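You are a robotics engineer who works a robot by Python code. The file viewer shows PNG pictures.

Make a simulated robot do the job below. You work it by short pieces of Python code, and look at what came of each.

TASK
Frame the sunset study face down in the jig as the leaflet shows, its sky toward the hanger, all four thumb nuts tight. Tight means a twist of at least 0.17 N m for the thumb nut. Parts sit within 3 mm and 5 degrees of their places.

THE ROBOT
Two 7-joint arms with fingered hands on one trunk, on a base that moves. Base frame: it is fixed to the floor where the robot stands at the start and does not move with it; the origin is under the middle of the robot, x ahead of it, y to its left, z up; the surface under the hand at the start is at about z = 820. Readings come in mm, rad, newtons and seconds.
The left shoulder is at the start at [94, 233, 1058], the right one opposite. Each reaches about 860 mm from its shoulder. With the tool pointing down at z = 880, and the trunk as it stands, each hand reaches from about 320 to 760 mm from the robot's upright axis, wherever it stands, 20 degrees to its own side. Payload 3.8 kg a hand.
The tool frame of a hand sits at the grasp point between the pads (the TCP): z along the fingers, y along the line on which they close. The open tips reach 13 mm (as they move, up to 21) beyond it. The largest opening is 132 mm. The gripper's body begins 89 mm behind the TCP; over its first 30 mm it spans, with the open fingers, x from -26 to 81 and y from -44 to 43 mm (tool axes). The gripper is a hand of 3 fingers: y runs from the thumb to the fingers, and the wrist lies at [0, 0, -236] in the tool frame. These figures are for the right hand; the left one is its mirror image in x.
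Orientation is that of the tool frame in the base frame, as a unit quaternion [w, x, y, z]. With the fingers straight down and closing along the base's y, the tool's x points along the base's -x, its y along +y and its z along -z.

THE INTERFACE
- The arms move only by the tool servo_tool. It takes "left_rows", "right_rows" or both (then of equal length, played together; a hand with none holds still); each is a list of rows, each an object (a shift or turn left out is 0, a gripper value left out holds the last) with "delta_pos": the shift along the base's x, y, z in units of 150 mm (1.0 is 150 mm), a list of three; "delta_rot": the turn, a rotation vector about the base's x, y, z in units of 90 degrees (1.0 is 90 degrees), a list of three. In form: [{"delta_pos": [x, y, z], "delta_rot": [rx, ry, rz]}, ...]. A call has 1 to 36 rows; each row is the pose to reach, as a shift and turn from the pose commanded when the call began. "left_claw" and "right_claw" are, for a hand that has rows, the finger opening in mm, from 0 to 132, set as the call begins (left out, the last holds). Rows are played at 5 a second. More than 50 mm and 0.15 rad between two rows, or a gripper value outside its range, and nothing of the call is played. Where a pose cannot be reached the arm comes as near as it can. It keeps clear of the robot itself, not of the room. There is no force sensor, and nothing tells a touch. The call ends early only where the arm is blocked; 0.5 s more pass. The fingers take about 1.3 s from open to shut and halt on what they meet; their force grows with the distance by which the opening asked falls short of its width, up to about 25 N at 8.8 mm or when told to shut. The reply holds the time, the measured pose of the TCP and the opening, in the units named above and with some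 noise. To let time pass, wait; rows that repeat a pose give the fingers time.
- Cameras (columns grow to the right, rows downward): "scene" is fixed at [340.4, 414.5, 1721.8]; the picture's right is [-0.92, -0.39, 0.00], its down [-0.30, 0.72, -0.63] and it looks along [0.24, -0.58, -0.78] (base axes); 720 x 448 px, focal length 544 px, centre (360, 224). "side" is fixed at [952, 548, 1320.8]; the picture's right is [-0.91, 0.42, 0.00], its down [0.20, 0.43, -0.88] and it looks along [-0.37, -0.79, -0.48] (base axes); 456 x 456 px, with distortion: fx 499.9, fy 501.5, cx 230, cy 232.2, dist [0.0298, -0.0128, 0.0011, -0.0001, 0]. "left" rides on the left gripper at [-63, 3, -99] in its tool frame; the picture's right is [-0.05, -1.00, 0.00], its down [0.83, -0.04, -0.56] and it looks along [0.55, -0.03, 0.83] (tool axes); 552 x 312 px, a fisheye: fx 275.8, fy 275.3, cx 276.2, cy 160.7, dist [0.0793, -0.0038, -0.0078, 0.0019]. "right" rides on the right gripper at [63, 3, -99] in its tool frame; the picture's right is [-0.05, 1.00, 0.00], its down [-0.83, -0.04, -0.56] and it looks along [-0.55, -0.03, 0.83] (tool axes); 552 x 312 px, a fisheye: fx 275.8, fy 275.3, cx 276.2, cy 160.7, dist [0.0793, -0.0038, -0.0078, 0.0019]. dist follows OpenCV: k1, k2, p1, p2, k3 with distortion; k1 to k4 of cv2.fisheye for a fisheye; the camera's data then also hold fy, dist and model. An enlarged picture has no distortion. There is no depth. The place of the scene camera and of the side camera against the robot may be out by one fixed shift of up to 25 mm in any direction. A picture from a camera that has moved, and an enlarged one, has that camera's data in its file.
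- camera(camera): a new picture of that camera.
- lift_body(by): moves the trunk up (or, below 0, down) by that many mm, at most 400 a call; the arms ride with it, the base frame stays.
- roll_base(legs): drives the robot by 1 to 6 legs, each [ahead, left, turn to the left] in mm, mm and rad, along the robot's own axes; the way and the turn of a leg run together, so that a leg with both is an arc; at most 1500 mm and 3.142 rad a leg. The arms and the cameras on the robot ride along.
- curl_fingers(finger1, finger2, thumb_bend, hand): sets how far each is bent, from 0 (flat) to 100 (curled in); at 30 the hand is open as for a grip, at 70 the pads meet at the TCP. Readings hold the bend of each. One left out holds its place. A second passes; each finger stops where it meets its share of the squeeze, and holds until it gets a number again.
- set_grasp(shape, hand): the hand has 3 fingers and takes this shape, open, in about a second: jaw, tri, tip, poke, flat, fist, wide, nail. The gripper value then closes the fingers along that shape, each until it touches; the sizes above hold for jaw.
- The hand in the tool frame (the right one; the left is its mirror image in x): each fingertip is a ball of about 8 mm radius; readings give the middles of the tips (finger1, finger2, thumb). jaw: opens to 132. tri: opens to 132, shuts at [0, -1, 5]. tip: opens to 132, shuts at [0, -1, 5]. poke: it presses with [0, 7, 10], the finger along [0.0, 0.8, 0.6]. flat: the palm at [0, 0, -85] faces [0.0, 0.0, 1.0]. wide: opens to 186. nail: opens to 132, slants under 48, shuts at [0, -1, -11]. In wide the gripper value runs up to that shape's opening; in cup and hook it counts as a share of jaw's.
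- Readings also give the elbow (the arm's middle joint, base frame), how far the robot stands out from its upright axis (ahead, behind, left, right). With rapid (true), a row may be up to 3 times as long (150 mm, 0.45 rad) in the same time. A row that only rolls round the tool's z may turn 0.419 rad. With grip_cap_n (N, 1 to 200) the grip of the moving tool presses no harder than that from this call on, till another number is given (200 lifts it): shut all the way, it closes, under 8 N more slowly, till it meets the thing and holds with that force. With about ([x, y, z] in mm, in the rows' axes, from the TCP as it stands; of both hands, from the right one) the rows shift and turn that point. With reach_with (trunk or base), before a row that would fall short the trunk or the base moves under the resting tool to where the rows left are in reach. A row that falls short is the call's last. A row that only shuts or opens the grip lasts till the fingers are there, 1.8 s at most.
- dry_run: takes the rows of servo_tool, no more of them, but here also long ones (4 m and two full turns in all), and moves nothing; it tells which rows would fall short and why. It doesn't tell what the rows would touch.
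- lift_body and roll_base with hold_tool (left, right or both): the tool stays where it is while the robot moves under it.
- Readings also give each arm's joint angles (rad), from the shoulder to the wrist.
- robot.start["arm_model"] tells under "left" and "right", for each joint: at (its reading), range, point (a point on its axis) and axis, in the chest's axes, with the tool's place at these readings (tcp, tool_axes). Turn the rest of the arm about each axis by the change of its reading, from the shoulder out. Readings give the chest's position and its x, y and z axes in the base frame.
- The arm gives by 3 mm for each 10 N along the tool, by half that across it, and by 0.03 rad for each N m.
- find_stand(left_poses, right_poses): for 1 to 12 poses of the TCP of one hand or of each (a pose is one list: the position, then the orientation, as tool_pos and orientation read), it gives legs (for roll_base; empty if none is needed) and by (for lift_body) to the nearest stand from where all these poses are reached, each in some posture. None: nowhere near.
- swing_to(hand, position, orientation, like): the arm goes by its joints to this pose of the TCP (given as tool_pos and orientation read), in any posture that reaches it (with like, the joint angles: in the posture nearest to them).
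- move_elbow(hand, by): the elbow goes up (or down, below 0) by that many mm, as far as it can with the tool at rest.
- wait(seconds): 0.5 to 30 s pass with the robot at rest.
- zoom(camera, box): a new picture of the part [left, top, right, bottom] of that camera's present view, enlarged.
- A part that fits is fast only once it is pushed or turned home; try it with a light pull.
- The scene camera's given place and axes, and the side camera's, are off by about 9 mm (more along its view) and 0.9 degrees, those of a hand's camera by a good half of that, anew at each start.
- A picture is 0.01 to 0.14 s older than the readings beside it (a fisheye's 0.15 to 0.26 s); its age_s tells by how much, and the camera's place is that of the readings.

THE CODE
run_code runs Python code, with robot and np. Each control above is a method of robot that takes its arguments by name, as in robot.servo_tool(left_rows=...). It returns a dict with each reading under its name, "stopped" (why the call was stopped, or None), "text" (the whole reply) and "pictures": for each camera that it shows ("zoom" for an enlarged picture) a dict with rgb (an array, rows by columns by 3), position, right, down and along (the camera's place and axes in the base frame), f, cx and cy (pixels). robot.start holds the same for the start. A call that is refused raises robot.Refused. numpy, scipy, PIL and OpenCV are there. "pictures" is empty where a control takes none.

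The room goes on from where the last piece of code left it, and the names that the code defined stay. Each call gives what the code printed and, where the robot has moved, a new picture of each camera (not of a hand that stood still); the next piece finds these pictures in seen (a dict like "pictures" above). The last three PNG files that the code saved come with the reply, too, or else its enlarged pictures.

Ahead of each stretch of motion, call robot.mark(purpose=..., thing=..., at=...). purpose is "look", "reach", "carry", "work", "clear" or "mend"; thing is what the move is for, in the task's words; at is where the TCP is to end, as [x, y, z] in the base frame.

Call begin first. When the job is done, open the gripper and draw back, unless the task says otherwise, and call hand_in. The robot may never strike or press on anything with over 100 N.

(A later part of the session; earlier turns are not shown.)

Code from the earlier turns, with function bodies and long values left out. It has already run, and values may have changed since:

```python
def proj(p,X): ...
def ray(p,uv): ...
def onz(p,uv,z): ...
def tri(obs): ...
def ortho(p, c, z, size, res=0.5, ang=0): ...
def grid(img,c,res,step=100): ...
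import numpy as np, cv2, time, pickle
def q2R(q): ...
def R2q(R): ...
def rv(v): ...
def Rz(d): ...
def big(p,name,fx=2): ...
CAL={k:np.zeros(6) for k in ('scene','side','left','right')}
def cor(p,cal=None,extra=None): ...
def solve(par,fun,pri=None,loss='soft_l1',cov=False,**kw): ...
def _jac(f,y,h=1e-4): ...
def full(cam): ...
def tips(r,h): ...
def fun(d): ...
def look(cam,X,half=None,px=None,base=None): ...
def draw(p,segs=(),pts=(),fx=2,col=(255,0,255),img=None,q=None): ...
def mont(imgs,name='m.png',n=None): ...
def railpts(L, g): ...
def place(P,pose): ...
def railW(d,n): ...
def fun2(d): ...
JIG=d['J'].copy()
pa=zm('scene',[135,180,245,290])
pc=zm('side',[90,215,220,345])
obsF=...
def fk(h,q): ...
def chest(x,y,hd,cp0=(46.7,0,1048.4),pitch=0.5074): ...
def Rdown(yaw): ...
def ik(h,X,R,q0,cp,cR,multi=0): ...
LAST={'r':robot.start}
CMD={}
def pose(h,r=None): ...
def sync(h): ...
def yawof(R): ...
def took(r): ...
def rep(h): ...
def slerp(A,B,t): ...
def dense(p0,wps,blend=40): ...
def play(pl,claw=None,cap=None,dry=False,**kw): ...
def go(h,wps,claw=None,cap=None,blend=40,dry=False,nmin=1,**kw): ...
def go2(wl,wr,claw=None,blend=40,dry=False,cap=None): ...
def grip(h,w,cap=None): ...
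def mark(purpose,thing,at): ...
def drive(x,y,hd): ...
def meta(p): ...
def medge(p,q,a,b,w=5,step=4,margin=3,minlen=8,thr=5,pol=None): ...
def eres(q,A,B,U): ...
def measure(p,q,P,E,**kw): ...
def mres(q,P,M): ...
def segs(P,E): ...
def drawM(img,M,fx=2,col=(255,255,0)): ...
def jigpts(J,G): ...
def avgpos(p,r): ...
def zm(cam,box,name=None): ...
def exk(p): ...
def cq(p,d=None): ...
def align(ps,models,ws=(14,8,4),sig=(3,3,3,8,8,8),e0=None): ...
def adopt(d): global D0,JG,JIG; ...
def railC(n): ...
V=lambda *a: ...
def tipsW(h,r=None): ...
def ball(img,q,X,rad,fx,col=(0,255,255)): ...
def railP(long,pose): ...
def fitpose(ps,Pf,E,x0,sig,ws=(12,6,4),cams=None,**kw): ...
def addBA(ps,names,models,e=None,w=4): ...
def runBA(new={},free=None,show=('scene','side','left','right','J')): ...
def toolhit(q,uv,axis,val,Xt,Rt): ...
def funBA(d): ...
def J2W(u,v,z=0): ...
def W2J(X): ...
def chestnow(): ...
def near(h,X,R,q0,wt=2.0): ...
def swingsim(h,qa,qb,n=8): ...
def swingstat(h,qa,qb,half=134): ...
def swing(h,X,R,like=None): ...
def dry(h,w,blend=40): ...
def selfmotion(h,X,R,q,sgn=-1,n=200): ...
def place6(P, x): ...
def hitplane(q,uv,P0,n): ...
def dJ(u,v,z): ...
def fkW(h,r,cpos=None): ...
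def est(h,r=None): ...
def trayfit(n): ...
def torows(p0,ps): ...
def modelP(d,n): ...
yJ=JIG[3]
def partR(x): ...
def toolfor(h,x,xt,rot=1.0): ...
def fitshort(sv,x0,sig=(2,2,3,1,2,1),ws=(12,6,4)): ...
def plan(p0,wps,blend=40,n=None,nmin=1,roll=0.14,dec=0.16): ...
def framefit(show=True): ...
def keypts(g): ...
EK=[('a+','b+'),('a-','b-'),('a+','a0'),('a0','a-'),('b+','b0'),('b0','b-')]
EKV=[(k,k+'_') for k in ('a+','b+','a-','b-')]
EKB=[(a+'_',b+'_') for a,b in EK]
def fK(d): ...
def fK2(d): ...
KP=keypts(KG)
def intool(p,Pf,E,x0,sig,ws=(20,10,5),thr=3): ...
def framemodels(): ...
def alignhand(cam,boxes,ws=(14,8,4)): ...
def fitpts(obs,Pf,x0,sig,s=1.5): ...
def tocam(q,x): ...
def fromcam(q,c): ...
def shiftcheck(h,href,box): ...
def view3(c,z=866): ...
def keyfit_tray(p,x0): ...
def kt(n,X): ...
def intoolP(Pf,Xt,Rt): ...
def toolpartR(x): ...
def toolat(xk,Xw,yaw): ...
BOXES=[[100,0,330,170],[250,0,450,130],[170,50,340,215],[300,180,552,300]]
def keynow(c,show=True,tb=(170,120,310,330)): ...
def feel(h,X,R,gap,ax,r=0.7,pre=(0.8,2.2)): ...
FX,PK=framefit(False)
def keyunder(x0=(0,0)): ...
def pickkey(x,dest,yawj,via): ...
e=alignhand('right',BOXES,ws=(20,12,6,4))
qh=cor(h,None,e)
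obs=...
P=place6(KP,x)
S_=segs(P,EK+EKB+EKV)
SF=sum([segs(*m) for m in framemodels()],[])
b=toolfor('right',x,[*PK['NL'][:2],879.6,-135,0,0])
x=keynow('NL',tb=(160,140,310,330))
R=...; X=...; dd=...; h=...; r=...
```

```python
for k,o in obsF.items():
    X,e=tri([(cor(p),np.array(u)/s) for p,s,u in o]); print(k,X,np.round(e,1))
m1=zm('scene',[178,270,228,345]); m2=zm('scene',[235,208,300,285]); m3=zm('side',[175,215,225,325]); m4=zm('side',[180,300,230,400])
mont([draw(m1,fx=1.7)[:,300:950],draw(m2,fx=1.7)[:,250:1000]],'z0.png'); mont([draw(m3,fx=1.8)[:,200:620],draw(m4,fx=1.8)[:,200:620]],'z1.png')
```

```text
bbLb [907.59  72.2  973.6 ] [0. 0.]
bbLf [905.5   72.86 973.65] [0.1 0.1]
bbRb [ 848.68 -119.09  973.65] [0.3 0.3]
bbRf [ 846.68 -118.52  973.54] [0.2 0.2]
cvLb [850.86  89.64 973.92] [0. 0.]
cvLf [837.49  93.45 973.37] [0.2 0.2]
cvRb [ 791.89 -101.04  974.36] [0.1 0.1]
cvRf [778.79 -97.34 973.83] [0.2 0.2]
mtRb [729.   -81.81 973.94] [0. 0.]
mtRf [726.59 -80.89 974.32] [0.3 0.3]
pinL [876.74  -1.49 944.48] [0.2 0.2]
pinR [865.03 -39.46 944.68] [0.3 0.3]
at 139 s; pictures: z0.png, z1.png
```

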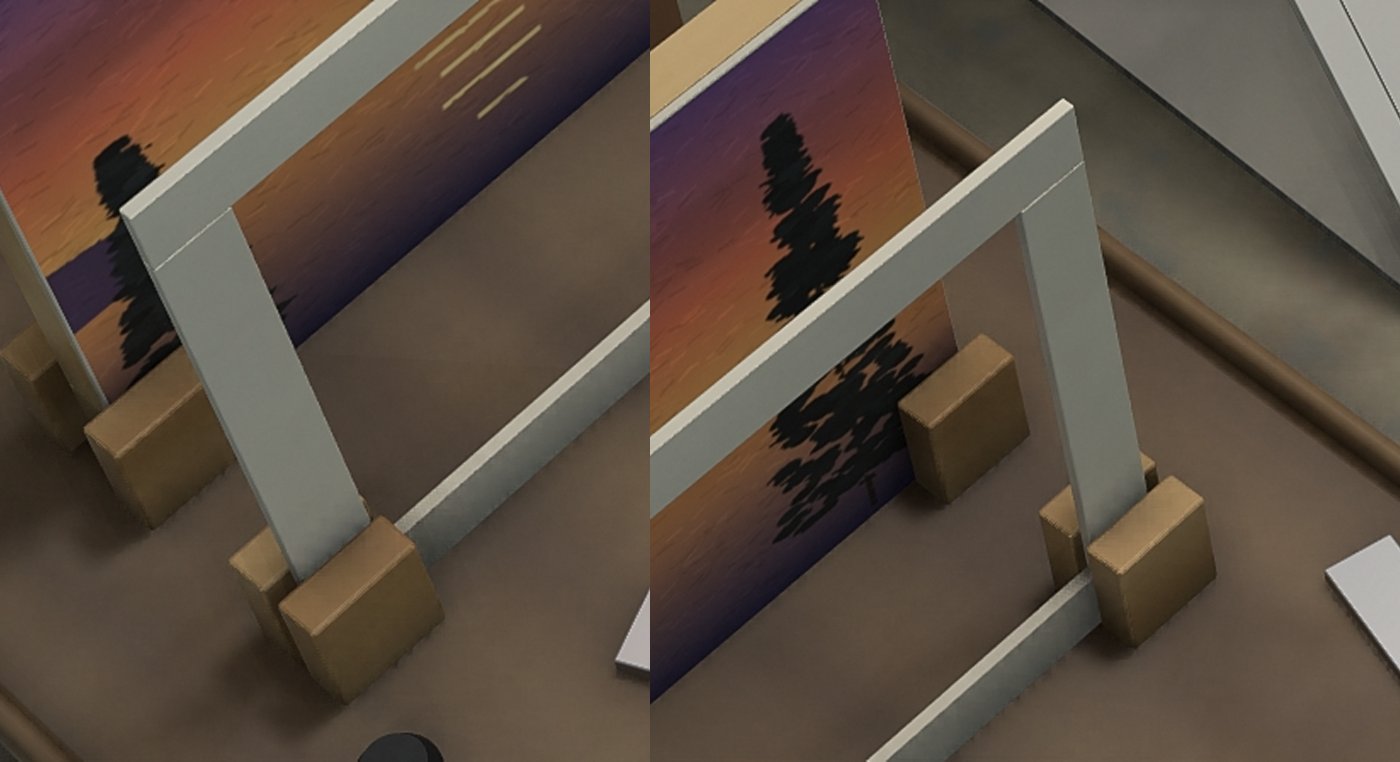

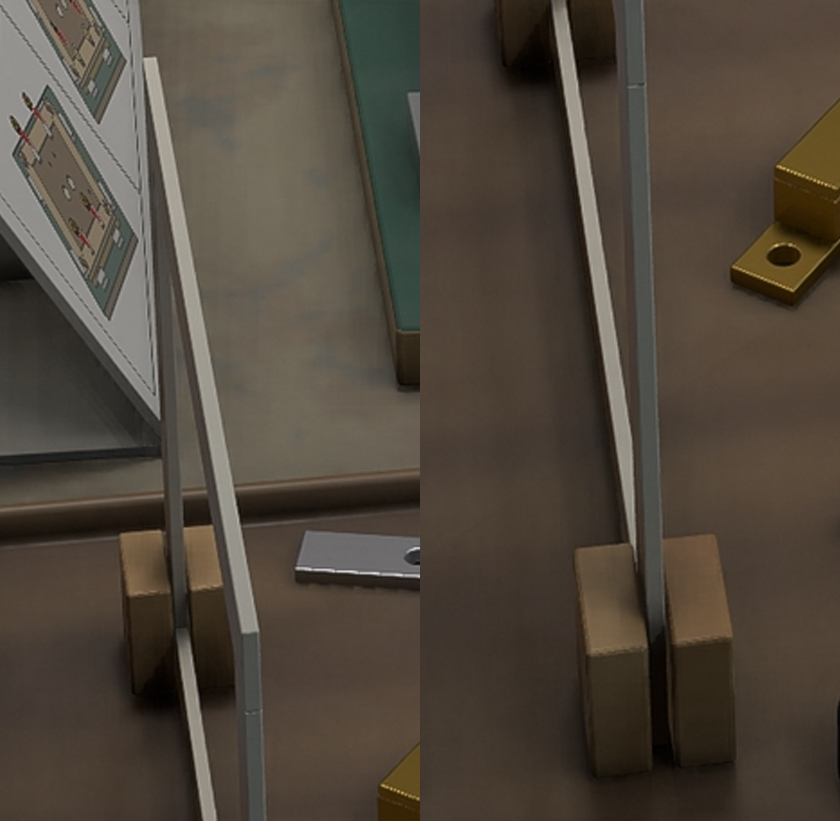

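```python
def panelpts(t,b=None,hx=75,hy=100):
    P={}
    for a,sx in (('T',1),('B',-1)):
        for c,sy in (('L',1),('R',-1)):
            P[a+c]=V(sx*hx,sy*hy,0); P[a+c+'b']=V(sx*hx,sy*hy,-t)
            if b: P[a+c+'i']=V(sx*(hx-b),sy*(hy-b),0); P[a+c+'ib']=V(sx*(hx-b),sy*(hy-b),-t)
    return P
def loop(s): return [('TL'+s,'TR'+s),('TR'+s,'BR'+s),('BR'+s,'BL'+s),('BL'+s,'TL'+s)]
def Rrack(yaw): return Rz(yaw)@np.array([[0,0,-1.],[0,1,0],[1,0,0]])
def placeR(P,x,R0): return dict(zip(P,np.array(list(P.values()))@(R0@rv(np.radians(x[3:6]))).T+x[:3]))
R0=Rrack(-17.1)
oM=[(cq(m1),1.7,(300,0),{'TL':(128,219),'TLb':(119,211),'TLi':(232,208)}),(cq(m2),1.7,(250-650,0),{'TR':(1074,106),'TRb':(1064,98),'TRi':(1023,212),'BRib':(1085,571)}),
(cq(m3),1.8,(200,0),{'TR':(157,58),'TRb':(143,59),'TL':(259,631),'TLb':(241,633),'BRi':(188,628),'BRib':(175,629)})]
def f(d):
    P=placeR(panelpts(*d['g']),d['x'],R0); return np.concatenate([(proj(q,[P[k] for k in ob])*sc-V(*o)-np.array(list(ob.values()))).ravel()/1.5 for q,sc,o,ob in oM])
dm,sd=solve({'x':[756,14,899,0,0,0],'g':[2.8,18]},f,cov=True); print(dm,sd,np.round(f(dm),1))
MP=panelpts(*dm['g'])
EM=[('TL','TR'),('TLb','TRb'),('TLi','TRi'),('TR','BR'),('TLb','BLb'),('TL','BL'),('TLi','BLi'),('TRib','BRib'),('BLi','BRi'),('BLib','BRib')]
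psM=[m1,m2,m3,m4]
xm,Ms=fitpose(psM,lambda x:placeR(panelpts(x[6],x[7]),x,R0),EM,np.r_[dm['x'],dm['g']],[2,2,2,1,1,1,.5,1],ws=(3,3))
P=placeR(panelpts(*xm[6:]),xm,R0); print({k:P[k] for k in ('TL','TR','BL','BR')})
# backboard holes and pins
b1=zm('side',[92,255,140,385]); b2=zm('scene',[150,195,225,260])
nb=Rrack(-17.1)[:,2]; B0=(V(905.5,72.86,973.65)+V(846.68,-118.52,973.54))/2
mont([draw(b1,fx=2)[:,280:640],draw(b2,fx=2)[:,200:1250]],'z0.png')
```

```text
{'x': array([756.05,  14.49, 899.04,  -0.06,  -0.04,  -0.02]), 'g': array([ 2.84, 15.88])} {'x': array([0.16, 0.16, 0.16, 0.06, 0.11, 0.06]), 'g': array([0.18, 0.16])} [ 1.5  0.2 -0.  -1.  -0.3 -1.1 -0.2  0.7 -0.8  0.8 -1.   0.5  1.  -3.  -0.  -0.5  0.2 -0.5  0.1  0.2  0.3 -0.   0.1  0.5  0.2  0.6]
fit [755.96  14.53 899.08  -0.01  -0.03  -0.01   2.94  15.56] sd [0.05 0.07 0.09 0.03 0.03 0.06 0.06 0.08] n [8, 7, 9, 5] med 0.12
{'TL': array([785.34, 110.11, 974.1 ]), 'TR': array([726.5 , -81.04, 974.07]), 'BL': array([785.43, 110.11, 824.1 ]), 'BR': array([726.58, -81.04, 824.07])}
at 139 s; pictures: z0.png
```

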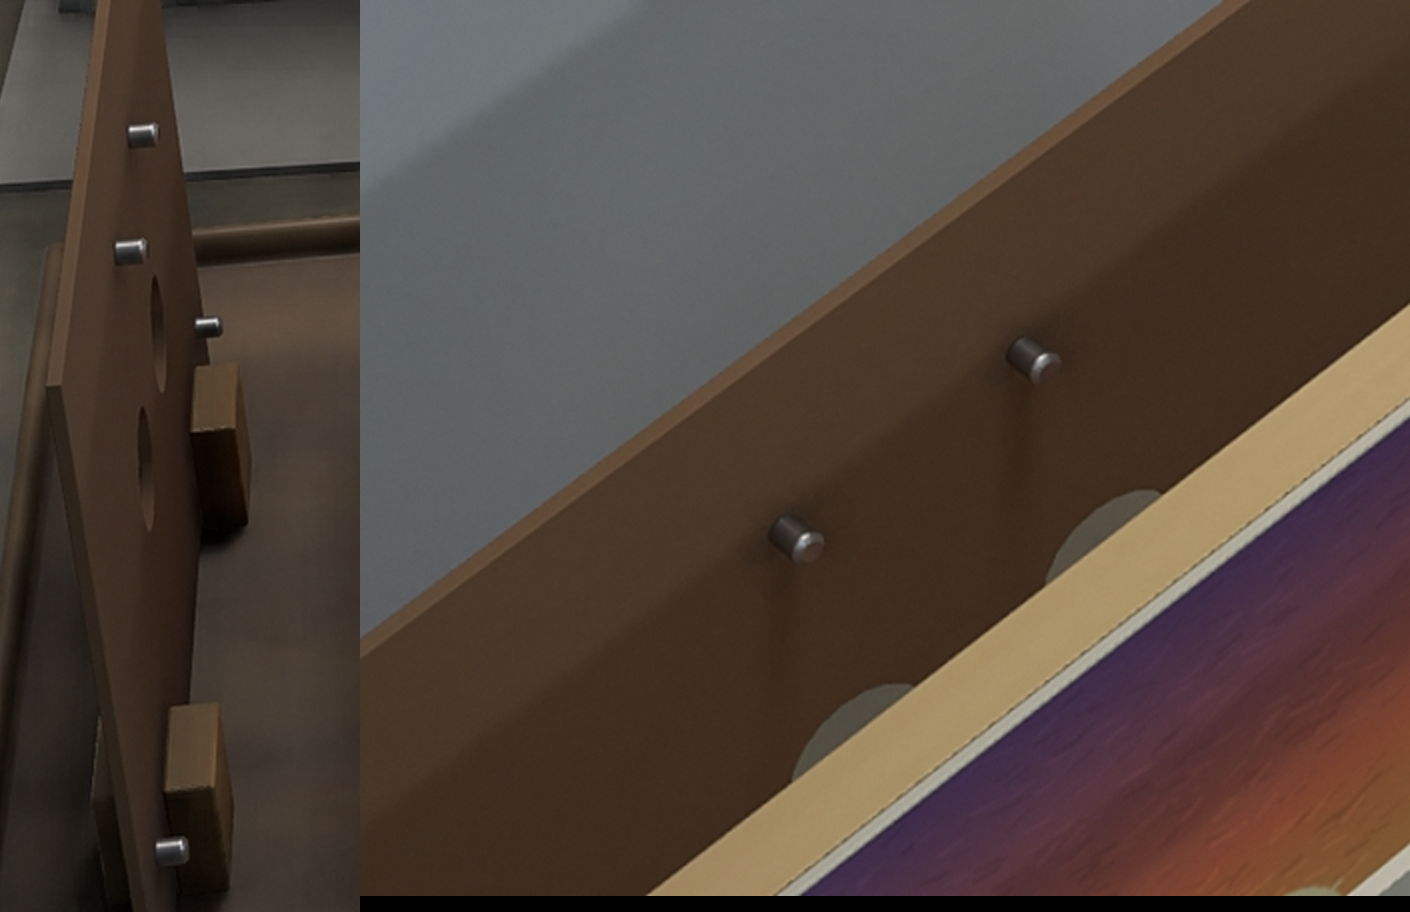

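```python
MATX=xm[:3].copy(); MP=panelpts(3.0,15.7); BP=panelpts(3.0)
xb,Ms=fitpose([b1,b2,pa,pc],lambda x:placeR(BP,x,R0),[('TL','TR'),('TLb','TRb'),('TL','BL'),('TLb','BLb'),('TR','BR')],np.r_[B0[:2],899.1,0,0,0],[2,2,.3,1,1,1],ws=(4,3),thr=2)
RBk=R0@rv(np.radians(xb[3:6]))
def onboard(q,uv,z=0): return RBk.T@(hitplane(q,uv,xb[:3]+RBk[:,2]*z,RBk[:,2])-xb[:3])
for nm,uv in (('holeL top',(143,406)),('holeL bot',(150,531)),('holeR top',(155,274)),('holeR bot',(162,392))): print(nm,onboard(cq(b1),(V(*uv)+[280,0])/2))
for nm,uv in (('L top',(897,684)),('L left',(792,775)),('L mid',(835,707)),('R top',(1145,490)),('R left',(1046,578)),('R mid',(1088,512))): print(nm,onboard(cq(b2),(V(*uv)+[200-360,0])/2,-1.5))
for nm,uv in (('pinL',(811,548)),('pinR',(1047,369))): print(nm,onboard(cq(b2),(V(*uv)+[200-360,0])/2,6.5))
for nm,uv in (('pinL',(145,252)),('pinR',(157,135)),('bR',(221,327)),('bL',(186,851))): print(nm,[onboard(cq(b1),(V(*uv)+[280,0])/2,z).round(1) for z in (6,7)])
# small parts, scene camera
sp=[zm('scene',b) for b in ([195,310,300,400],[245,255,370,345],[135,290,180,325])]
mont([draw(sp[0],fx=1.2)[:,120:760],draw(sp[1],fx=1.2),draw(sp[2],fx=.6)],'z0.png')
```

```text
fit [875.9  -22.51 898.85  -0.04  -0.06   0.  ] sd [0.07 0.1  0.16 0.04 0.09 0.08] n [5, 5, 5, 5] med 0.28
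holeL top [ 4.54 14.38  0.  ]
holeL bot [-14.32  29.58   0.  ]
holeR top [  5.11 -29.22   0.  ]
holeR bot [-14.1  -14.41   0.  ]
L top [ 1.58 13.17 -1.5 ]
L left [-0.14 31.78 -1.5 ]
L mid [ 5.98 22.51 -1.5 ]
R top [  1.98 -30.83  -1.5 ]
R left [ -0.08 -12.51  -1.5 ]
R mid [  5.95 -21.72  -1.5 ]
pinL [46.56 20.23  6.5 ]
pinR [ 46.6  -19.55   6.5 ]
pinL [array([47.7, 24.1,  6. ]), array([52.7, 31.3,  7. ])]
pinR [array([ 47.4, -16.4,   6. ]), array([52.5, -8.6,  7. ])]
bR [array([-46.2, -79.4,   6. ]), array([-40. , -70.8,   7. ])]
bL [array([-45.8,  84.7,   6. ]), array([-39.5,  91.2,   7. ])]
at 139 s; pictures: z0.png
```

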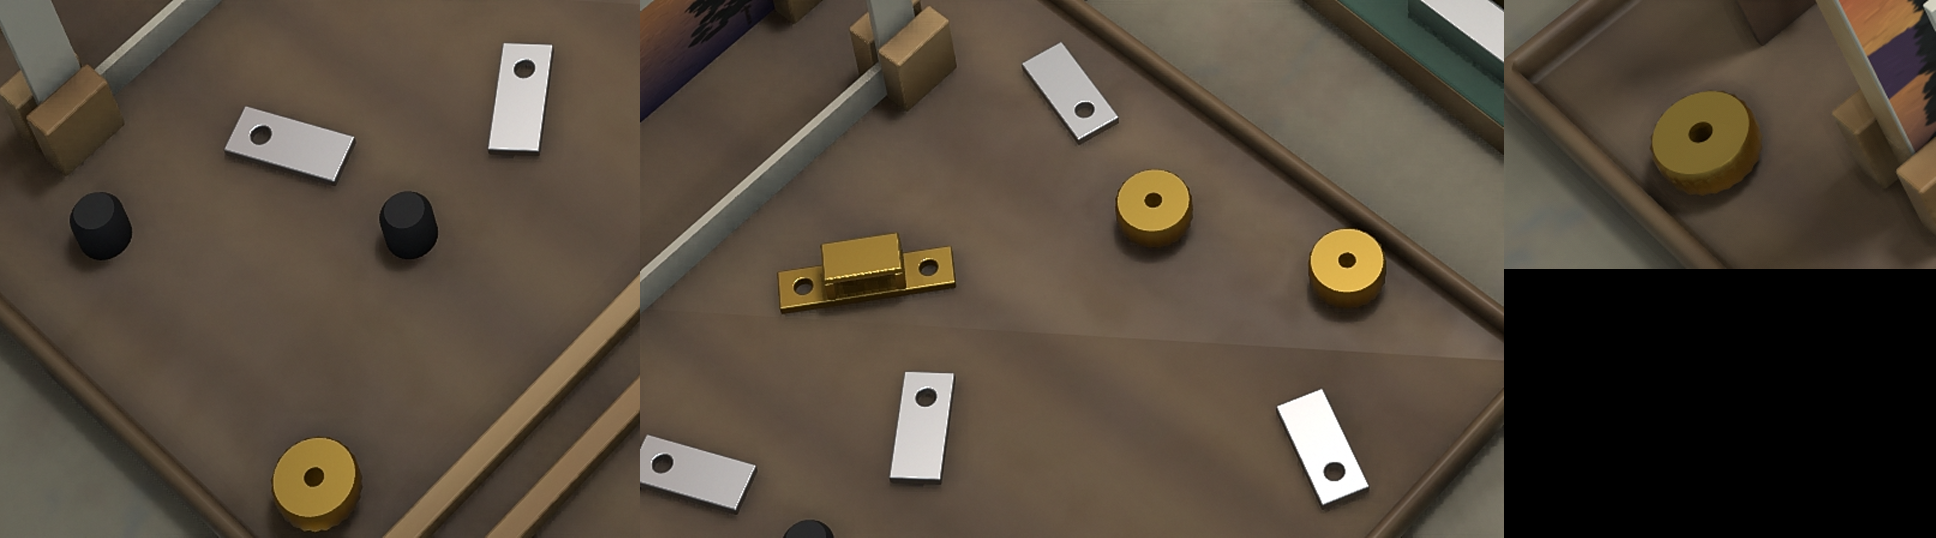

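```python
BBX=xb.copy()
def sp0(uv,z): return onz(cq(sp[0]),(V(*uv)+[120,0])/1.2,z)
def sp1(uv,z): return onz(cq(sp[1]),(V(*uv)-[640,0])/1.2,z)
def sp2(uv,z): return onz(cq(sp[2]),(V(*uv)-[1504,0])/.6,z)
NUT={'n1':sp0((314,477),837.5),'n2':sp1((1153,200),837.5),'n3':sp1((1347,260),837.5),'n4':sp2((1700,131),837.5)}
CL={}
for n,f_,hole,cs in (('c1',sp0,(261,134),[(245,106),(355,138),(334,180),(225,149)]),('c2',sp0,(524,68),[(503,43),(553,45),(540,151),(489,149)]),('c3',sp1,(1085,109),[(1023,63),(1062,42),(1118,116),(1079,139)]),('c4',sp1,(1334,471),[(1277,405),(1323,389),(1368,485),(1324,503)])):
    C=np.array([f_(u,827) for u in cs]); H=f_(hole,827); dv=C.mean(0)-H; CL[n]=(C.mean(0),np.degrees(np.arctan2(dv[1],dv[0]))); print(n,C.mean(0),'tail yaw %.1f'%CL[n][1],np.linalg.norm(C-np.roll(C,1,0),axis=1),np.linalg.norm(dv))
BU={'b1':sp0((97,209),841),'b2':sp0((406,209),841)}; HG=[sp1((803,286),827),sp1((929,267),827)]
print(NUT,BU,HG)
def Rfront(yaw,tilt): # left hand, pointing ahead and 'tilt' degrees down, camera on top
    return Rz(yaw)@rv([0,np.radians(tilt),0])@np.array([[0,0,1.],[0,1,0],[-1,0,0]])
CVX=(V(850.86,89.64,0)+V(837.49,93.45,0)+V(791.89,-101.04,0)+V(778.79,-97.34,0))/4+V(0,0,899.1)
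TL_=[('mat',MATX,Rfront(-17.1,10)),('bb',BBX[:3],Rfront(-17.1,10)),('cv',CVX+V(0,0,70),Rdown(73)),('cvup',CVX+V(0,0,115),Rdown(73)),('n4',NUT['n4'],Rdown(0)),('n3',NUT['n3'],Rdown(0)),('FRs',J2W(93,-54,880),Rdown(-20)),('NRs',J2W(-93,-54,880),Rdown(-20)),('NLs',J2W(-93,54,880),Rdown(-20)),('ctr',J2W(0,0,850),rv(Rz(yJ)[:,1]*np.radians(10))@Rdown(yJ))]
res=[]
for u in (-480,-450,-420):
  for v in (60,120,180,240):
    for hd in (-25,-40,-55):
        b=J2W(u,v); cp,cR=chest(b[0],b[1],hd); ms=[]
        for n,X,R in TL_:
            q,e,m,el=ik('left',X,R,[2.0,0.8,-1.1,1.4,-1.4,1.5,-0.3],cp,cR); ms.append(m-e/50)
        res.append((round(min(ms),2),u,v,hd,np.round(ms,2).tolist(),np.round(b[:2]).tolist()))
for r in sorted(res,reverse=True)[:10]: print(r)
```

```text
c1 [719.31  82.96 827.  ] tail yaw -175.3 [15.21 37.03 14.89 36.26] 9.721674547336821
c2 [661.35  40.77 827.  ] tail yaw 113.3 [36.62 15.79 36.59 15.74] 9.864664432733385
c3 [674.95 -89.   827.  ] tail yaw -32.1 [36.57 15.25 36.07 15.41] 9.374113064715253
c4 [544.28  -1.91 827.  ] tail yaw -45.1 [36.65 15.37 35.9  14.75] 9.539166686657444
{'n1': array([655.04, 174.77, 837.5 ]), 'n2': array([627.59, -55.42, 837.5 ]), 'n3': array([561.15, -59.67, 837.5 ]), 'n4': array([896.88, 104.38, 837.5 ])} {'b1': array([755.31, 129.67, 841.  ]), 'b2': array([670.49,  93.34, 841.  ])} [array([719.99,  12.13, 827.  ]), array([686.22,  -9.96, 827.  ])]
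(np.float64(-0.26), -420, 60, -25, [-0.01, -0.26, 0.37, 0.3, -0.12, 0.35, 0.59, 0.58, 0.25, 0.65], [72.0, -73.0])
(np.float64(-0.35), -420, 240, -25, [-0.1, -0.23, 0.42, 0.33, 0.54, 0.61, -0.35, 0.37, 0.57, 0.51], [133.0, 96.0])
(np.float64(-0.41), -480, 120, -40, [-0.11, -0.41, 0.36, 0.27, -0.1, 0.39, 0.59, 0.61, 0.33, 0.64], [36.0, 3.0])
(np.float64(-0.47), -420, 120, -25, [-0.45, -0.47, 0.4, 0.32, 0.22, 0.4, 0.56, 0.57, 0.42, 0.64], [93.0, -17.0])
(np.float64(-0.51), -480, 240, -55, [-0.44, -0.51, 0.32, 0.23, 0.59, 0.32, 0.57, 0.61, 0.46, 0.65], [76.0, 116.0])
(np.float64(-0.52), -450, 240, -55, [-0.4, -0.52, 0.3, 0.19, 0.62, 0.22, 0.58, 0.61, 0.4, 0.66], [105.0, 106.0])
(np.float64(-0.52), -450, 120, -25, [-0.49, -0.52, 0.35, 0.21, -0.3, 0.52, 0.54, 0.58, 0.5, 0.62], [64.0, -7.0])
(np.float64(-0.57), -450, 60, -25, [-0.11, -0.29, 0.33, 0.06, -0.57, 0.47, 0.58, 0.6, 0.33, 0.63], [44.0, -63.0])
(np.float64(-0.65), -450, 240, -25, [-0.15, -0.2, 0.34, 0.08, -0.0, 0.67, -0.65, 0.37, 0.57, 0.46], [105.0, 106.0])
(np.float64(-0.65), -480, 240, -40, [-0.65, -0.62, 0.37, 0.3, 0.48, 0.55, 0.04, 0.58, 0.61, 0.59], [76.0, 116.0])
at 139 s; pictures: none, as the robot has not moved
```

```python
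def Rfront2(h,yaw,tilt,camup=True):
    R=Rfront(yaw,tilt)
    if (h=='right')==camup: R=R@Rz(180)
    return R
def track(h,poses,q0,cp,cR,n=6):
    q=np.array(q0,float); out=[]
    for (Xa,Ra),(Xb,Rb) in zip(poses[:-1],poses[1:]):
        worst=(9,0)
        for s in np.linspace(0,1,n+1)[1:]:
            q,e,m,el=ik(h,Xa*(1-s)+Xb*s,slerp(Ra,Rb,s),q,cp,cR); worst=min(worst,(m-e/50,s))
        out.append((round(worst[0],2),np.round(q,2).tolist(),el.round().tolist()))
    return out
for (u,v,hd) in ((-480,120,-20),(-480,120,-40),(-480,240,-20),(-560,160,-20)):
    b=J2W(u,v); cp,cR=chest(b[0],b[1],hd); print((u,v,hd))
    for tilt in (10,25,40):
        o=track('left',[(J2W(0,0,900),Rdown(yJ)),(MATX+V(-80,25,60),Rfront(-17.1,tilt)),(MATX,Rfront(-17.1,tilt)),(BBX[:3],Rfront(-17.1,tilt))],[2.0,0.8,-1.1,1.4,-1.4,1.5,-0.3],cp,cR,n=4)
        print('  ',tilt,o[1:])
```

```text
(-480, 120, -20)
   10 [(np.float64(-0.95), [1.16, -0.4, 0.9, 2.05, -2.86, 0.99, -2.47], [285.0, 1.0, 798.0]), (np.float64(-0.62), [1.74, -0.32, 1.53, 1.52, -2.86, 0.75, -3.0], [370.0, -50.0, 914.0])]
   25 [(np.float64(0.07), [1.5, 1.35, -1.04, 2.06, -2.79, 1.13, -0.12], [477.0, 366.0, 1025.0]), (np.float64(0.09), [1.91, 1.17, -1.51, 1.5, -2.67, 0.77, -0.09], [514.0, 285.0, 1070.0])]
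   40 [(np.float64(0.33), [1.96, 1.39, -1.46, 1.95, -2.33, 1.04, -0.21], [485.0, 346.0, 1103.0]), (np.float64(0.57), [2.03, 1.12, -1.55, 1.34, -2.12, 0.82, -0.52], [518.0, 262.0, 1094.0])]
(-480, 120, -40)
   10 [(np.float64(-1.44), [2.97, 2.51, -2.56, 2.3, -2.86, 0.86, -0.39], [411.0, 395.0, 993.0]), (np.float64(-1.52), [1.37, -0.03, 1.34, 1.85, -2.86, 0.99, -2.57], [400.0, -65.0, 825.0])]
   25 [(np.float64(-0.1), [0.77, 2.02, -0.64, 2.3, -2.86, 0.99, 0.39], [488.0, 325.0, 1154.0]), (np.float64(0.04), [0.83, 1.56, -0.37, 1.8, -2.7, 0.92, -0.26], [530.0, 303.0, 1022.0])]
   40 [(np.float64(0.09), [0.83, 2.06, -0.55, 2.19, -2.32, 0.87, 0.0], [482.0, 324.0, 1167.0]), (np.float64(0.47), [1.14, 1.62, -0.6, 1.68, -2.24, 0.99, -0.54], [542.0, 283.0, 1055.0])]
(-480, 240, -20)
   10 [(np.float64(-0.06), [2.59, 0.63, -2.57, 1.99, -2.86, 1.33, 1.14], [518.0, 215.0, 1208.0]), (np.float64(-0.09), [2.45, 0.58, -2.57, 1.47, -2.86, 0.94, 1.06], [533.0, 202.0, 1165.0])]
   25 [(np.float64(0.16), [2.35, 1.01, -2.03, 2.0, -2.7, 1.19, 0.49], [551.0, 330.0, 1160.0]), (np.float64(0.18), [2.26, 0.86, -1.99, 1.44, -2.59, 0.84, 0.29], [559.0, 285.0, 1130.0])]
   40 [(np.float64(0.39), [2.19, 1.08, -1.67, 1.89, -2.32, 1.17, 0.04], [556.0, 355.0, 1130.0]), (np.float64(0.57), [2.14, 0.87, -1.64, 1.28, -2.16, 0.92, -0.31], [565.0, 291.0, 1104.0])]
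(-560, 160, -20)
   10 [(np.float64(-0.68), [2.52, 0.76, -2.57, 1.71, -2.86, 1.04, 0.99], [433.0, 208.0, 1193.0]), (np.float64(-0.62), [2.29, 0.61, -2.57, 1.02, -2.86, 0.6, 0.98], [449.0, 169.0, 1116.0])]
   25 [(np.float64(0.14), [2.08, 1.16, -1.74, 1.72, -2.73, 0.93, 0.16], [451.0, 339.0, 1104.0]), (np.float64(0.17), [2.1, 0.84, -1.85, 0.99, -2.43, 0.53, -0.08], [464.0, 238.0, 1085.0])]
   40 [(np.float64(0.62), [2.08, 1.14, -1.6, 1.58, -2.24, 0.94, -0.28], [453.0, 331.0, 1108.0]), (np.float64(0.65), [2.03, 0.74, -1.48, 0.69, -1.9, 0.74, -0.9], [462.0, 208.0, 1066.0])]
at 139 s; pictures: none, as the robot has not moved
```

```python
for (u,v,hd) in ((-480,300,0),(-450,350,-20),(-480,250,15)):
    b=J2W(u,v); cp,cR=chest(b[0],b[1],hd); print('right',(u,v,hd))
    for tilt in (10,25):
        o=track('right',[(J2W(0,0,900),Rdown(yJ+180)),(MATX+V(-80,25,60),Rfront2('right',-17.1,tilt)),(MATX,Rfront2('right',-17.1,tilt)),(BBX[:3],Rfront2('right',-17.1,tilt))],[2.0,0.8,-1.1,1.4,-1.4,1.5,-0.3],cp,cR,n=4)
        print('  ',tilt,o[1:])
TL_=[('mat',MATX,Rfront(-17.1,28)),('bb',BBX[:3],Rfront(-17.1,28)),('cv',CVX+V(0,0,70),Rdown(73)),('cvup',CVX+V(0,0,115),Rdown(73)),('n4',NUT['n4'],Rdown(0)),('n3',NUT['n3'],Rdown(0)),('FRs',J2W(93,-54,880),Rdown(-20)),('NRs',J2W(-93,-54,880),Rdown(-20)),('NLs',J2W(-93,54,880),Rdown(-20)),('ctr',J2W(0,0,850),rv(Rz(yJ)[:,1]*np.radians(28))@Rdown(yJ))]
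res=[]
for u in (-490,-460,-430):
  for v in (100,150,200,250):
    for hd in (-15,-28,-40):
        b=J2W(u,v); cp,cR=chest(b[0],b[1],hd); ms=[]
        for n,X,R in TL_:
            q,e,m,el=ik('left',X,R,[2.0,1.0,-1.5,1.6,-2.2 if n in('mat','bb') else -1.4,1.2,-0.1],cp,cR); ms.append(m-e/50)
        res.append((round(min(ms),2),u,v,hd,np.round(ms,2).tolist(),np.round(b[:2]).tolist()))
for r in sorted(res,reverse=True)[:10]: print(r)
```

```text
right (-480, 300, 0)
   10 [(np.float64(0.17), [2.44, 0.72, -2.31, 1.97, -2.69, 1.57, 0.93], [491.0, -101.0, 1172.0]), (np.float64(0.12), [2.34, 0.73, -2.31, 1.52, -2.74, 1.19, 0.79], [499.0, -110.0, 1143.0])]
   25 [(np.float64(0.34), [2.38, 0.92, -2.04, 1.97, -2.53, 1.42, 0.61], [479.0, -160.0, 1165.0]), (np.float64(0.33), [2.28, 0.87, -2.02, 1.49, -2.51, 1.07, 0.38], [490.0, -153.0, 1137.0])]
right (-450, 350, -20)
   10 [(np.float64(0.17), [2.53, 0.39, -2.28, 1.84, -2.69, 1.4, 0.97], [449.0, -74.0, 1180.0]), (np.float64(0.14), [2.4, 0.35, -2.3, 1.32, -2.71, 1.03, 0.81], [463.0, -79.0, 1133.0])]
   25 [(np.float64(0.34), [2.43, 0.59, -1.99, 1.84, -2.53, 1.27, 0.57], [438.0, -141.0, 1169.0]), (np.float64(0.34), [2.33, 0.49, -1.99, 1.29, -2.46, 0.92, 0.31], [456.0, -121.0, 1128.0])]
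right (-480, 250, 15)
   10 [(np.float64(-0.59), [-1.08, 2.57, 1.33, 2.02, -2.86, 1.67, 0.52], [493.0, -208.0, 1101.0]), (np.float64(-0.7), [-1.1, 2.57, 1.32, 1.63, -2.86, 1.27, 0.42], [493.0, -209.0, 1097.0])]
   25 [(np.float64(-0.14), [-1.15, 2.57, 1.54, 1.96, -2.65, 1.6, 0.37], [493.0, -209.0, 1092.0]), (np.float64(-0.35), [-1.15, 2.57, 1.5, 1.55, -2.63, 1.21, 0.2], [493.0, -210.0, 1091.0])]
(np.float64(0.13), -460, 200, -40, [0.13, 0.19, 0.39, 0.31, 0.57, 0.41, 0.51, 0.59, 0.54, 0.51], [82.0, 72.0])
(np.float64(0.12), -430, 200, -28, [0.12, 0.21, 0.41, 0.33, 0.55, 0.51, 0.38, 0.54, 0.6, 0.46], [110.0, 62.0])
(np.float64(0.12), -430, 150, -28, [0.12, 0.2, 0.41, 0.33, 0.46, 0.43, 0.55, 0.57, 0.5, 0.53], [93.0, 15.0])
(np.float64(0.12), -460, 250, -40, [0.14, 0.21, 0.4, 0.32, 0.58, 0.5, 0.12, 0.57, 0.61, 0.45], [99.0, 119.0])
(np.float64(0.12), -460, 150, -40, [0.12, 0.21, 0.37, 0.29, 0.54, 0.34, 0.58, 0.61, 0.37, 0.56], [65.0, 25.0])
(np.float64(0.07), -430, 100, -28, [0.14, 0.22, 0.4, 0.31, 0.07, 0.37, 0.58, 0.59, 0.34, 0.56], [76.0, -32.0])
(np.float64(0.07), -490, 200, -40, [0.15, 0.22, 0.37, 0.28, 0.07, 0.52, 0.48, 0.59, 0.6, 0.44], [54.0, 82.0])
(np.float64(0.04), -430, 250, -40, [0.04, 0.18, 0.4, 0.32, 0.61, 0.4, 0.49, 0.56, 0.61, 0.52], [127.0, 109.0])
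(np.float64(0.04), -430, 150, -40, [0.04, 0.19, 0.37, 0.28, 0.59, 0.23, 0.59, 0.61, 0.31, 0.61], [93.0, 15.0])
(np.float64(0.03), -430, 200, -40, [0.03, 0.18, 0.39, 0.3, 0.6, 0.3, 0.57, 0.59, 0.48, 0.56], [110.0, 62.0])
at 139 s; pictures: none, as the robot has not moved
```

```python
def RJ(): return Rz(JIG[3])
def handover(c,a):
    "canvas centre c (world), top leaning a degrees from upright toward the left; returns t, back normal, left pose"
    t=RJ()@V(0,np.sin(np.radians(a)),np.cos(np.radians(a))); n=RJ()@V(0,-np.cos(np.radians(a)),np.sin(np.radians(a))); return t,n
for st in ((-465,180,-33),(-465,160,-30)):
    b=J2W(*st[:2]); cp,cR=chest(b[0],b[1],st[2]); print(st,b)
    for n_,X,R in [('mat',MATX,Rfront(-17.1,30)),('bb',BBX[:3],Rfront(-17.1,30))]+TL_[2:]:
        q,e,m,el=ik('left',X,R,[2.0,1.0,-1.5,1.6,-2.2 if n_ in('mat','bb') else -1.4,1.2,-0.1],cp,cR); print('  ',n_,round(m-e/50,2),end='')
    print()
    for a in (45,60):
      for cj in ((-10,100,980),(0,60,970)):
        c=J2W(*cj); t,n=handover(c,a); RLh=np.c_[np.cross(-n,-t),-n,-t]
        q,e,m,el=ik('left',c+t*70,RLh,[2.0,1.0,-1.2,1.6,-1.5,1.2,-0.1],cp,cR); print('   L',a,cj,round(m-e/50,2),q,end='')
        for sg in (-1,1):
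            RRh=np.c_[sg*t,np.cross(-n,sg*t),-n]; q,e,m,el=ik('right',c+n*10,RRh,[2.0,1.0,-1.2,1.6,-1.5,1.2,1.3 if sg<0 else -1.8],cp,cR); print('  R',sg,round(m-e/50,2),q[[5,6]],end='')
        print()
    for yw,s7 in ((yJ,2.6),(yJ+180,-0.3)):
        q,e,m,el=ik('right',J2W(0,0,860),Rdown(yw),[2.0,0.8,-1.2,1.6,-1.5,1.6,s7],cp,cR); print('   place',round(yw),round(m-e/50,2),q)
```

```text
(-465, 180, -33) [70.35 54.69  0.  ]
   mat 0.19   bb 0.28   cv 0.39   cvup 0.29   n4 0.08   n3 0.51   FRs 0.5   NRs 0.58   NLs 0.6   ctr 0.47
   L 45 (-10, 100, 980) 0.38 [ 1.76  1.42 -0.69  2.14 -1.14  1.12 -0.12]  R -1 0.7 [1.12 0.9 ]  R 1 0.71 [ 1.2  -2.19]
   L 45 (0, 60, 970) 0.43 [ 1.85  1.3  -0.82  2.08 -1.24  1.09 -0.07]  R -1 0.75 [1.16 0.77]  R 1 0.71 [ 1.26 -2.3 ]
   L 60 (-10, 100, 980) 0.29 [ 1.33  1.53 -0.45  2.23 -1.05  0.8  -0.35]  R -1 0.72 [1.28 1.03]  R 1 0.7 [ 1.3 -2.1]
   L 60 (0, 60, 970) 0.32 [ 1.51  1.41 -0.65  2.19 -1.19  0.77 -0.25]  R -1 0.7 [1.31 0.92]  R 1 0.65 [ 1.35 -2.19]
   place -20 0.41 [ 2.39  0.93 -1.77  1.79 -1.23  1.26  2.59]
   place 160 0.64 [ 2.28  0.94 -1.61  1.79 -1.31  1.37 -0.52]
(-465, 160, -30) [63.63 35.86  0.  ]
   mat 0.19   bb 0.29   cv 0.37   cvup 0.26   n4 -0.13   n3 0.54   FRs 0.51   NRs 0.58   NLs 0.58   ctr 0.47
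   L 45 (-10, 100, 980) 0.4 [ 1.76  1.39 -0.7   2.11 -1.11  1.14 -0.19]  R -1 0.65 [1.1  0.98]  R 1 0.65 [ 1.16 -2.12]
   L 45 (0, 60, 970) 0.45 [ 1.85  1.28 -0.83  2.06 -1.2   1.09 -0.13]  R -1 0.69 [1.13 0.85]  R 1 0.69 [ 1.21 -2.23]
   L 60 (-10, 100, 980) 0.32 [ 1.41  1.53 -0.55  2.19 -0.96  0.8  -0.46]  R -1 0.71 [1.28 1.11]  R 1 0.71 [ 1.28 -2.03]
   L 60 (0, 60, 970) 0.36 [ 1.52  1.39 -0.67  2.16 -1.14  0.8  -0.33]  R -1 0.71 [1.29 1.  ]  R 1 0.69 [ 1.32 -2.12]
   place -20 0.34 [ 2.41  0.95 -1.79  1.83 -1.22  1.25  2.66]
   place 160 0.64 [ 2.27  0.97 -1.61  1.83 -1.31  1.36 -0.45]
at 139 s; pictures: none, as the robot has not moved
```

```python
def rob2w(x,y,z):
    bx,by,hd=LAST['r']['robot x, y, heading']; return Rz(np.degrees(hd))@V(x,y,z)+V(bx,by,0)
X,R=CMD['right']; park=rob2w(410,-215,965)
w=[(X+V(0,0,35),R,0.8),(park,Rdown(65))]
t_=dry('right',w); print(t_)
if 'short' not in t_:
    mark('clear','corner key',park); go('right',w)
    b=J2W(-462,188); mark('reach','mat',[560,310,935])
    r=took(robot.roll_base(legs=drive(b[0],b[1],-34.5))); print(b,r['robot x, y, heading'])
    sync('left');sync('right'); rep('left'); rep('right')
```

```text
every row is in reach
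[75.87 61.22  0.  ] [74.5, 56.9, -0.612]
left t 145.3 pos [565.5 288.9 936.2] err [0. 0. 0.] rot err mrad [0. 0. 0.] yaw 8.0 w 131.8 
   tips [[-12.3, 73.3, 5.3], [11.9, 74.4, 5.5], [-0.1, -74.6, 4.5]] q [1.979, 2.499, -1.337, 2.26, -1.169, 1.609, -0.579] chest [111.2, 27.4, 1047.3]
right t 145.3 pos [ 287.3 -359.1  964.1] err [0. 0. 0.] rot err mrad [0. 0. 0.] yaw 38.3 w 20.6 
   tips [[12.3, 19.1, -10.4], [-11.5, 19.9, -11.3], [0.5, -20.7, -12.0]] q [2.011, 1.431, -0.984, 2.129, -1.189, 1.782, 1.525] chest [111.2, 27.4, 1047.3]
at 145 s; pictures: scene, right, left, side
```

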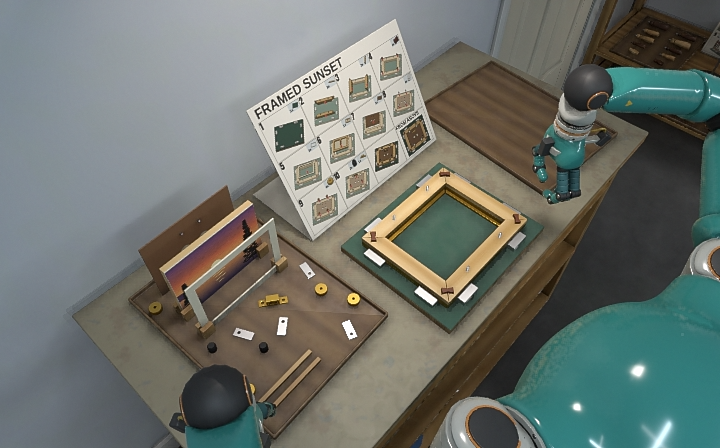

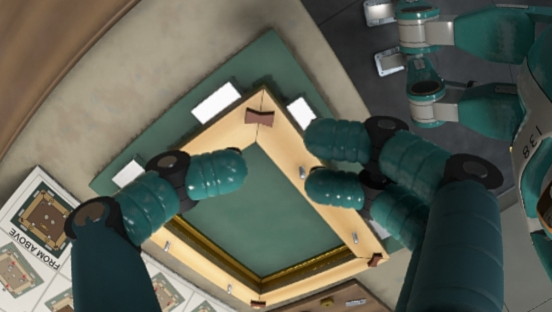

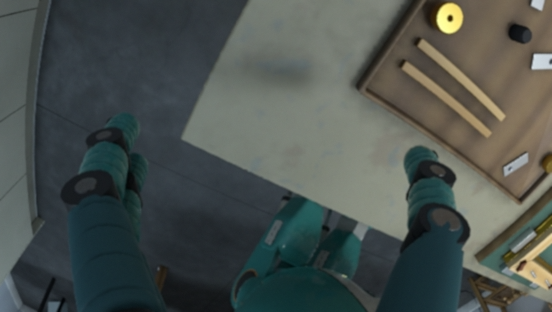

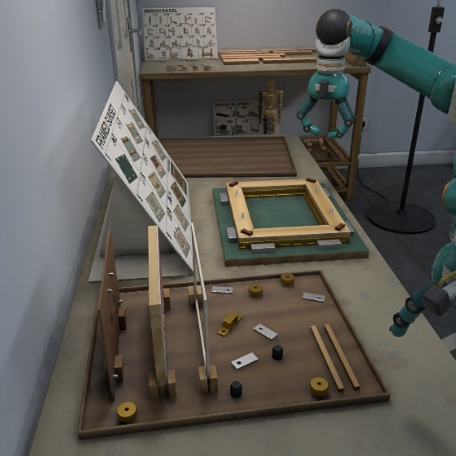

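```python
import inspect
names='zm look full cor cq proj ray onz tri hitplane toolhit draw mont big save segs ball measure fitpose'.split()
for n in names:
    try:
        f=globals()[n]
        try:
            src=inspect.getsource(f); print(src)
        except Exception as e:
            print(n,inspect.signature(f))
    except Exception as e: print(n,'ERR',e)
print(CAL); print(MP,EM); print(BP)
a=robot.camera(camera='scene'); b=robot.camera(camera='side'); c=robot.camera(camera='left')
from PIL import Image
Image.fromarray(a['pictures']['scene']['rgb']).resize((1440,896)).save('a.png')
Image.fromarray(b['pictures']['side']['rgb']).resize((912,912)).save('b.png')
Image.fromarray(c['pictures']['left']['rgb']).resize((1104,624)).save('c.png')
print(LAST['r']['text'])
```

```text
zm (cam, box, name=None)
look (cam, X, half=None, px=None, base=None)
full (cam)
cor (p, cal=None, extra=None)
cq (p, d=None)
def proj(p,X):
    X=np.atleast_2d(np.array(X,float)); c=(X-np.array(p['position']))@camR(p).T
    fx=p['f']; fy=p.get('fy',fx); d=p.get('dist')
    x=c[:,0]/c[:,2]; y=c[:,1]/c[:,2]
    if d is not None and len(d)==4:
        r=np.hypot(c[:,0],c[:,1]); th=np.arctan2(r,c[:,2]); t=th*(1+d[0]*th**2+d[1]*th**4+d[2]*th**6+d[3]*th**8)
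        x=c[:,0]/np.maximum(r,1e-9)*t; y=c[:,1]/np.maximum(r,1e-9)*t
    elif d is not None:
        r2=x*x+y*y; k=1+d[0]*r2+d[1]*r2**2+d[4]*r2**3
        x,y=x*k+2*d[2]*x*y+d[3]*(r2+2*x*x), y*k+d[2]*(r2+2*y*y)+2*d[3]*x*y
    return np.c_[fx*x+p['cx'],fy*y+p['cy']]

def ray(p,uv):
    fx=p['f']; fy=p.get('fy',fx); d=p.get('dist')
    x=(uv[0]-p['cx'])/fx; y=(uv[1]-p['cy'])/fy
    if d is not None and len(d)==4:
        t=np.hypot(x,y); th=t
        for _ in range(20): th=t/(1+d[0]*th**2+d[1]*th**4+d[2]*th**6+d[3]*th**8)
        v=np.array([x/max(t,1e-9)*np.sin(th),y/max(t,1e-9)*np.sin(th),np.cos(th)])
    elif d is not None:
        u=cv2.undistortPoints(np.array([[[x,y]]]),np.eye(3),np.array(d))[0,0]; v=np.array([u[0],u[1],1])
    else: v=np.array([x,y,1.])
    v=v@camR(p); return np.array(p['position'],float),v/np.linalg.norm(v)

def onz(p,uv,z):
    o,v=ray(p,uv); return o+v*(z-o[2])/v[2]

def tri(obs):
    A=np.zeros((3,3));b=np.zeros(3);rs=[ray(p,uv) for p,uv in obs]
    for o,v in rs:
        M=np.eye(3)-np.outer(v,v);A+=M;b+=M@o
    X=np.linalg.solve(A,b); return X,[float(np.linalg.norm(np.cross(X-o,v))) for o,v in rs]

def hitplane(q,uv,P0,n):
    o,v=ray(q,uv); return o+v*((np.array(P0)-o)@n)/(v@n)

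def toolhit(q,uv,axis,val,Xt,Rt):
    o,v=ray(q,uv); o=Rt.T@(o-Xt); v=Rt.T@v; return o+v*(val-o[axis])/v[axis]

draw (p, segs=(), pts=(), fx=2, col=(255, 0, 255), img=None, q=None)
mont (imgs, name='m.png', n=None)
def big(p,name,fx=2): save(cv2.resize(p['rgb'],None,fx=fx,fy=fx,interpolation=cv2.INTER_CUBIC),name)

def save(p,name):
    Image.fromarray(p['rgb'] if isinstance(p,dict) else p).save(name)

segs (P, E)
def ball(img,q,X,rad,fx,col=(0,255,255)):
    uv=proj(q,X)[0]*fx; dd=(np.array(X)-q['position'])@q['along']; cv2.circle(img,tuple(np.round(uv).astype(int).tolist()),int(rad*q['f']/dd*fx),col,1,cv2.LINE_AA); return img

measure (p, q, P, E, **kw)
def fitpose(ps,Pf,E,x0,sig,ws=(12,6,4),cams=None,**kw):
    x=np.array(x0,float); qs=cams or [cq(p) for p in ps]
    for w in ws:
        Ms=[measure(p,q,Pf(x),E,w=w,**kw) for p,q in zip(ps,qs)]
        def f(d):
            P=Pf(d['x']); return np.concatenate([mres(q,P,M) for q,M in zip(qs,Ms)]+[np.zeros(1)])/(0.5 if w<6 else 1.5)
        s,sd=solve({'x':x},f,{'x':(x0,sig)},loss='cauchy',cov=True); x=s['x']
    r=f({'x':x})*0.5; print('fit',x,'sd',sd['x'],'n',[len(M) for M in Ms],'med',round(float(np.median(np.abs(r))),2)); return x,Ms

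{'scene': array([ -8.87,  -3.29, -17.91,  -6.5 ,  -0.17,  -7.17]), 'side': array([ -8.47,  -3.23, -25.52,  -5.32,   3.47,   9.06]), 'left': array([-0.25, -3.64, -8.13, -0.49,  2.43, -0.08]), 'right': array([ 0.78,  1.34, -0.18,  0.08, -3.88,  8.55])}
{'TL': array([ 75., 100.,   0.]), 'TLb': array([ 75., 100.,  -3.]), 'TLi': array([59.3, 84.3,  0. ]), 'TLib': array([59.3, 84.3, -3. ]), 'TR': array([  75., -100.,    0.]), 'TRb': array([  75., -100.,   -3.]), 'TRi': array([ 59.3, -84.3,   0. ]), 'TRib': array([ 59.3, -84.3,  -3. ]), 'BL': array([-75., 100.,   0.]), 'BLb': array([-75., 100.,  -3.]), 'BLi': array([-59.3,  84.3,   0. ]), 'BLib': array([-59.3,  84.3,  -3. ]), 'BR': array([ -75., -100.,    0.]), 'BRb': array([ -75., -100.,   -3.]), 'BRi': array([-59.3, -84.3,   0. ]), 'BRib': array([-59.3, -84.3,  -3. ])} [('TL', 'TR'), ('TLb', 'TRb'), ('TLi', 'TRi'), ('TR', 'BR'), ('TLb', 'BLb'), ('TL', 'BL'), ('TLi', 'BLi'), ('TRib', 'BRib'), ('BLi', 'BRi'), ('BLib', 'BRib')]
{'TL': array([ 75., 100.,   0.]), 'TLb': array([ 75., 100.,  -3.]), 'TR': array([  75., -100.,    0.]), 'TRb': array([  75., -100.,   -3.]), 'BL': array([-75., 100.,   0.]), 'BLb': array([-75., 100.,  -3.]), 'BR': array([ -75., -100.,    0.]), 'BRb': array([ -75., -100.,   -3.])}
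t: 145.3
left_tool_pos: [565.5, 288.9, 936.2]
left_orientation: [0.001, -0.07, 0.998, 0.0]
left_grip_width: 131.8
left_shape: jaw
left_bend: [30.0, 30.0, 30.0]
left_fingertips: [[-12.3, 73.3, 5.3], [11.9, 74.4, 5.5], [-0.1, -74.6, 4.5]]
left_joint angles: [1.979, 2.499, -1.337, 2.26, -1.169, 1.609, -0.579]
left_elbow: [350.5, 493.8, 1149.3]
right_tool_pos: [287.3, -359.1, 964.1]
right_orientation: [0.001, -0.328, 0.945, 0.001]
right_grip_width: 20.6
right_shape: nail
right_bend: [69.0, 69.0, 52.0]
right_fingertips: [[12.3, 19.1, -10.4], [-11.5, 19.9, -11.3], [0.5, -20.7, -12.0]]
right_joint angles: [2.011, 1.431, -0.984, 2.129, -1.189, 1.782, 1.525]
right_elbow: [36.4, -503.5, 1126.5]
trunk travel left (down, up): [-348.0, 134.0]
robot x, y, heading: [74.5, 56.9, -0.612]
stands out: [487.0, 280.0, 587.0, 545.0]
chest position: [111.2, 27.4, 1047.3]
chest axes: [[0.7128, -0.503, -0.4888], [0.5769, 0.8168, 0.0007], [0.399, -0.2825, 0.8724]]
at 145 s; pictures: a.png, b.png, c.png
```

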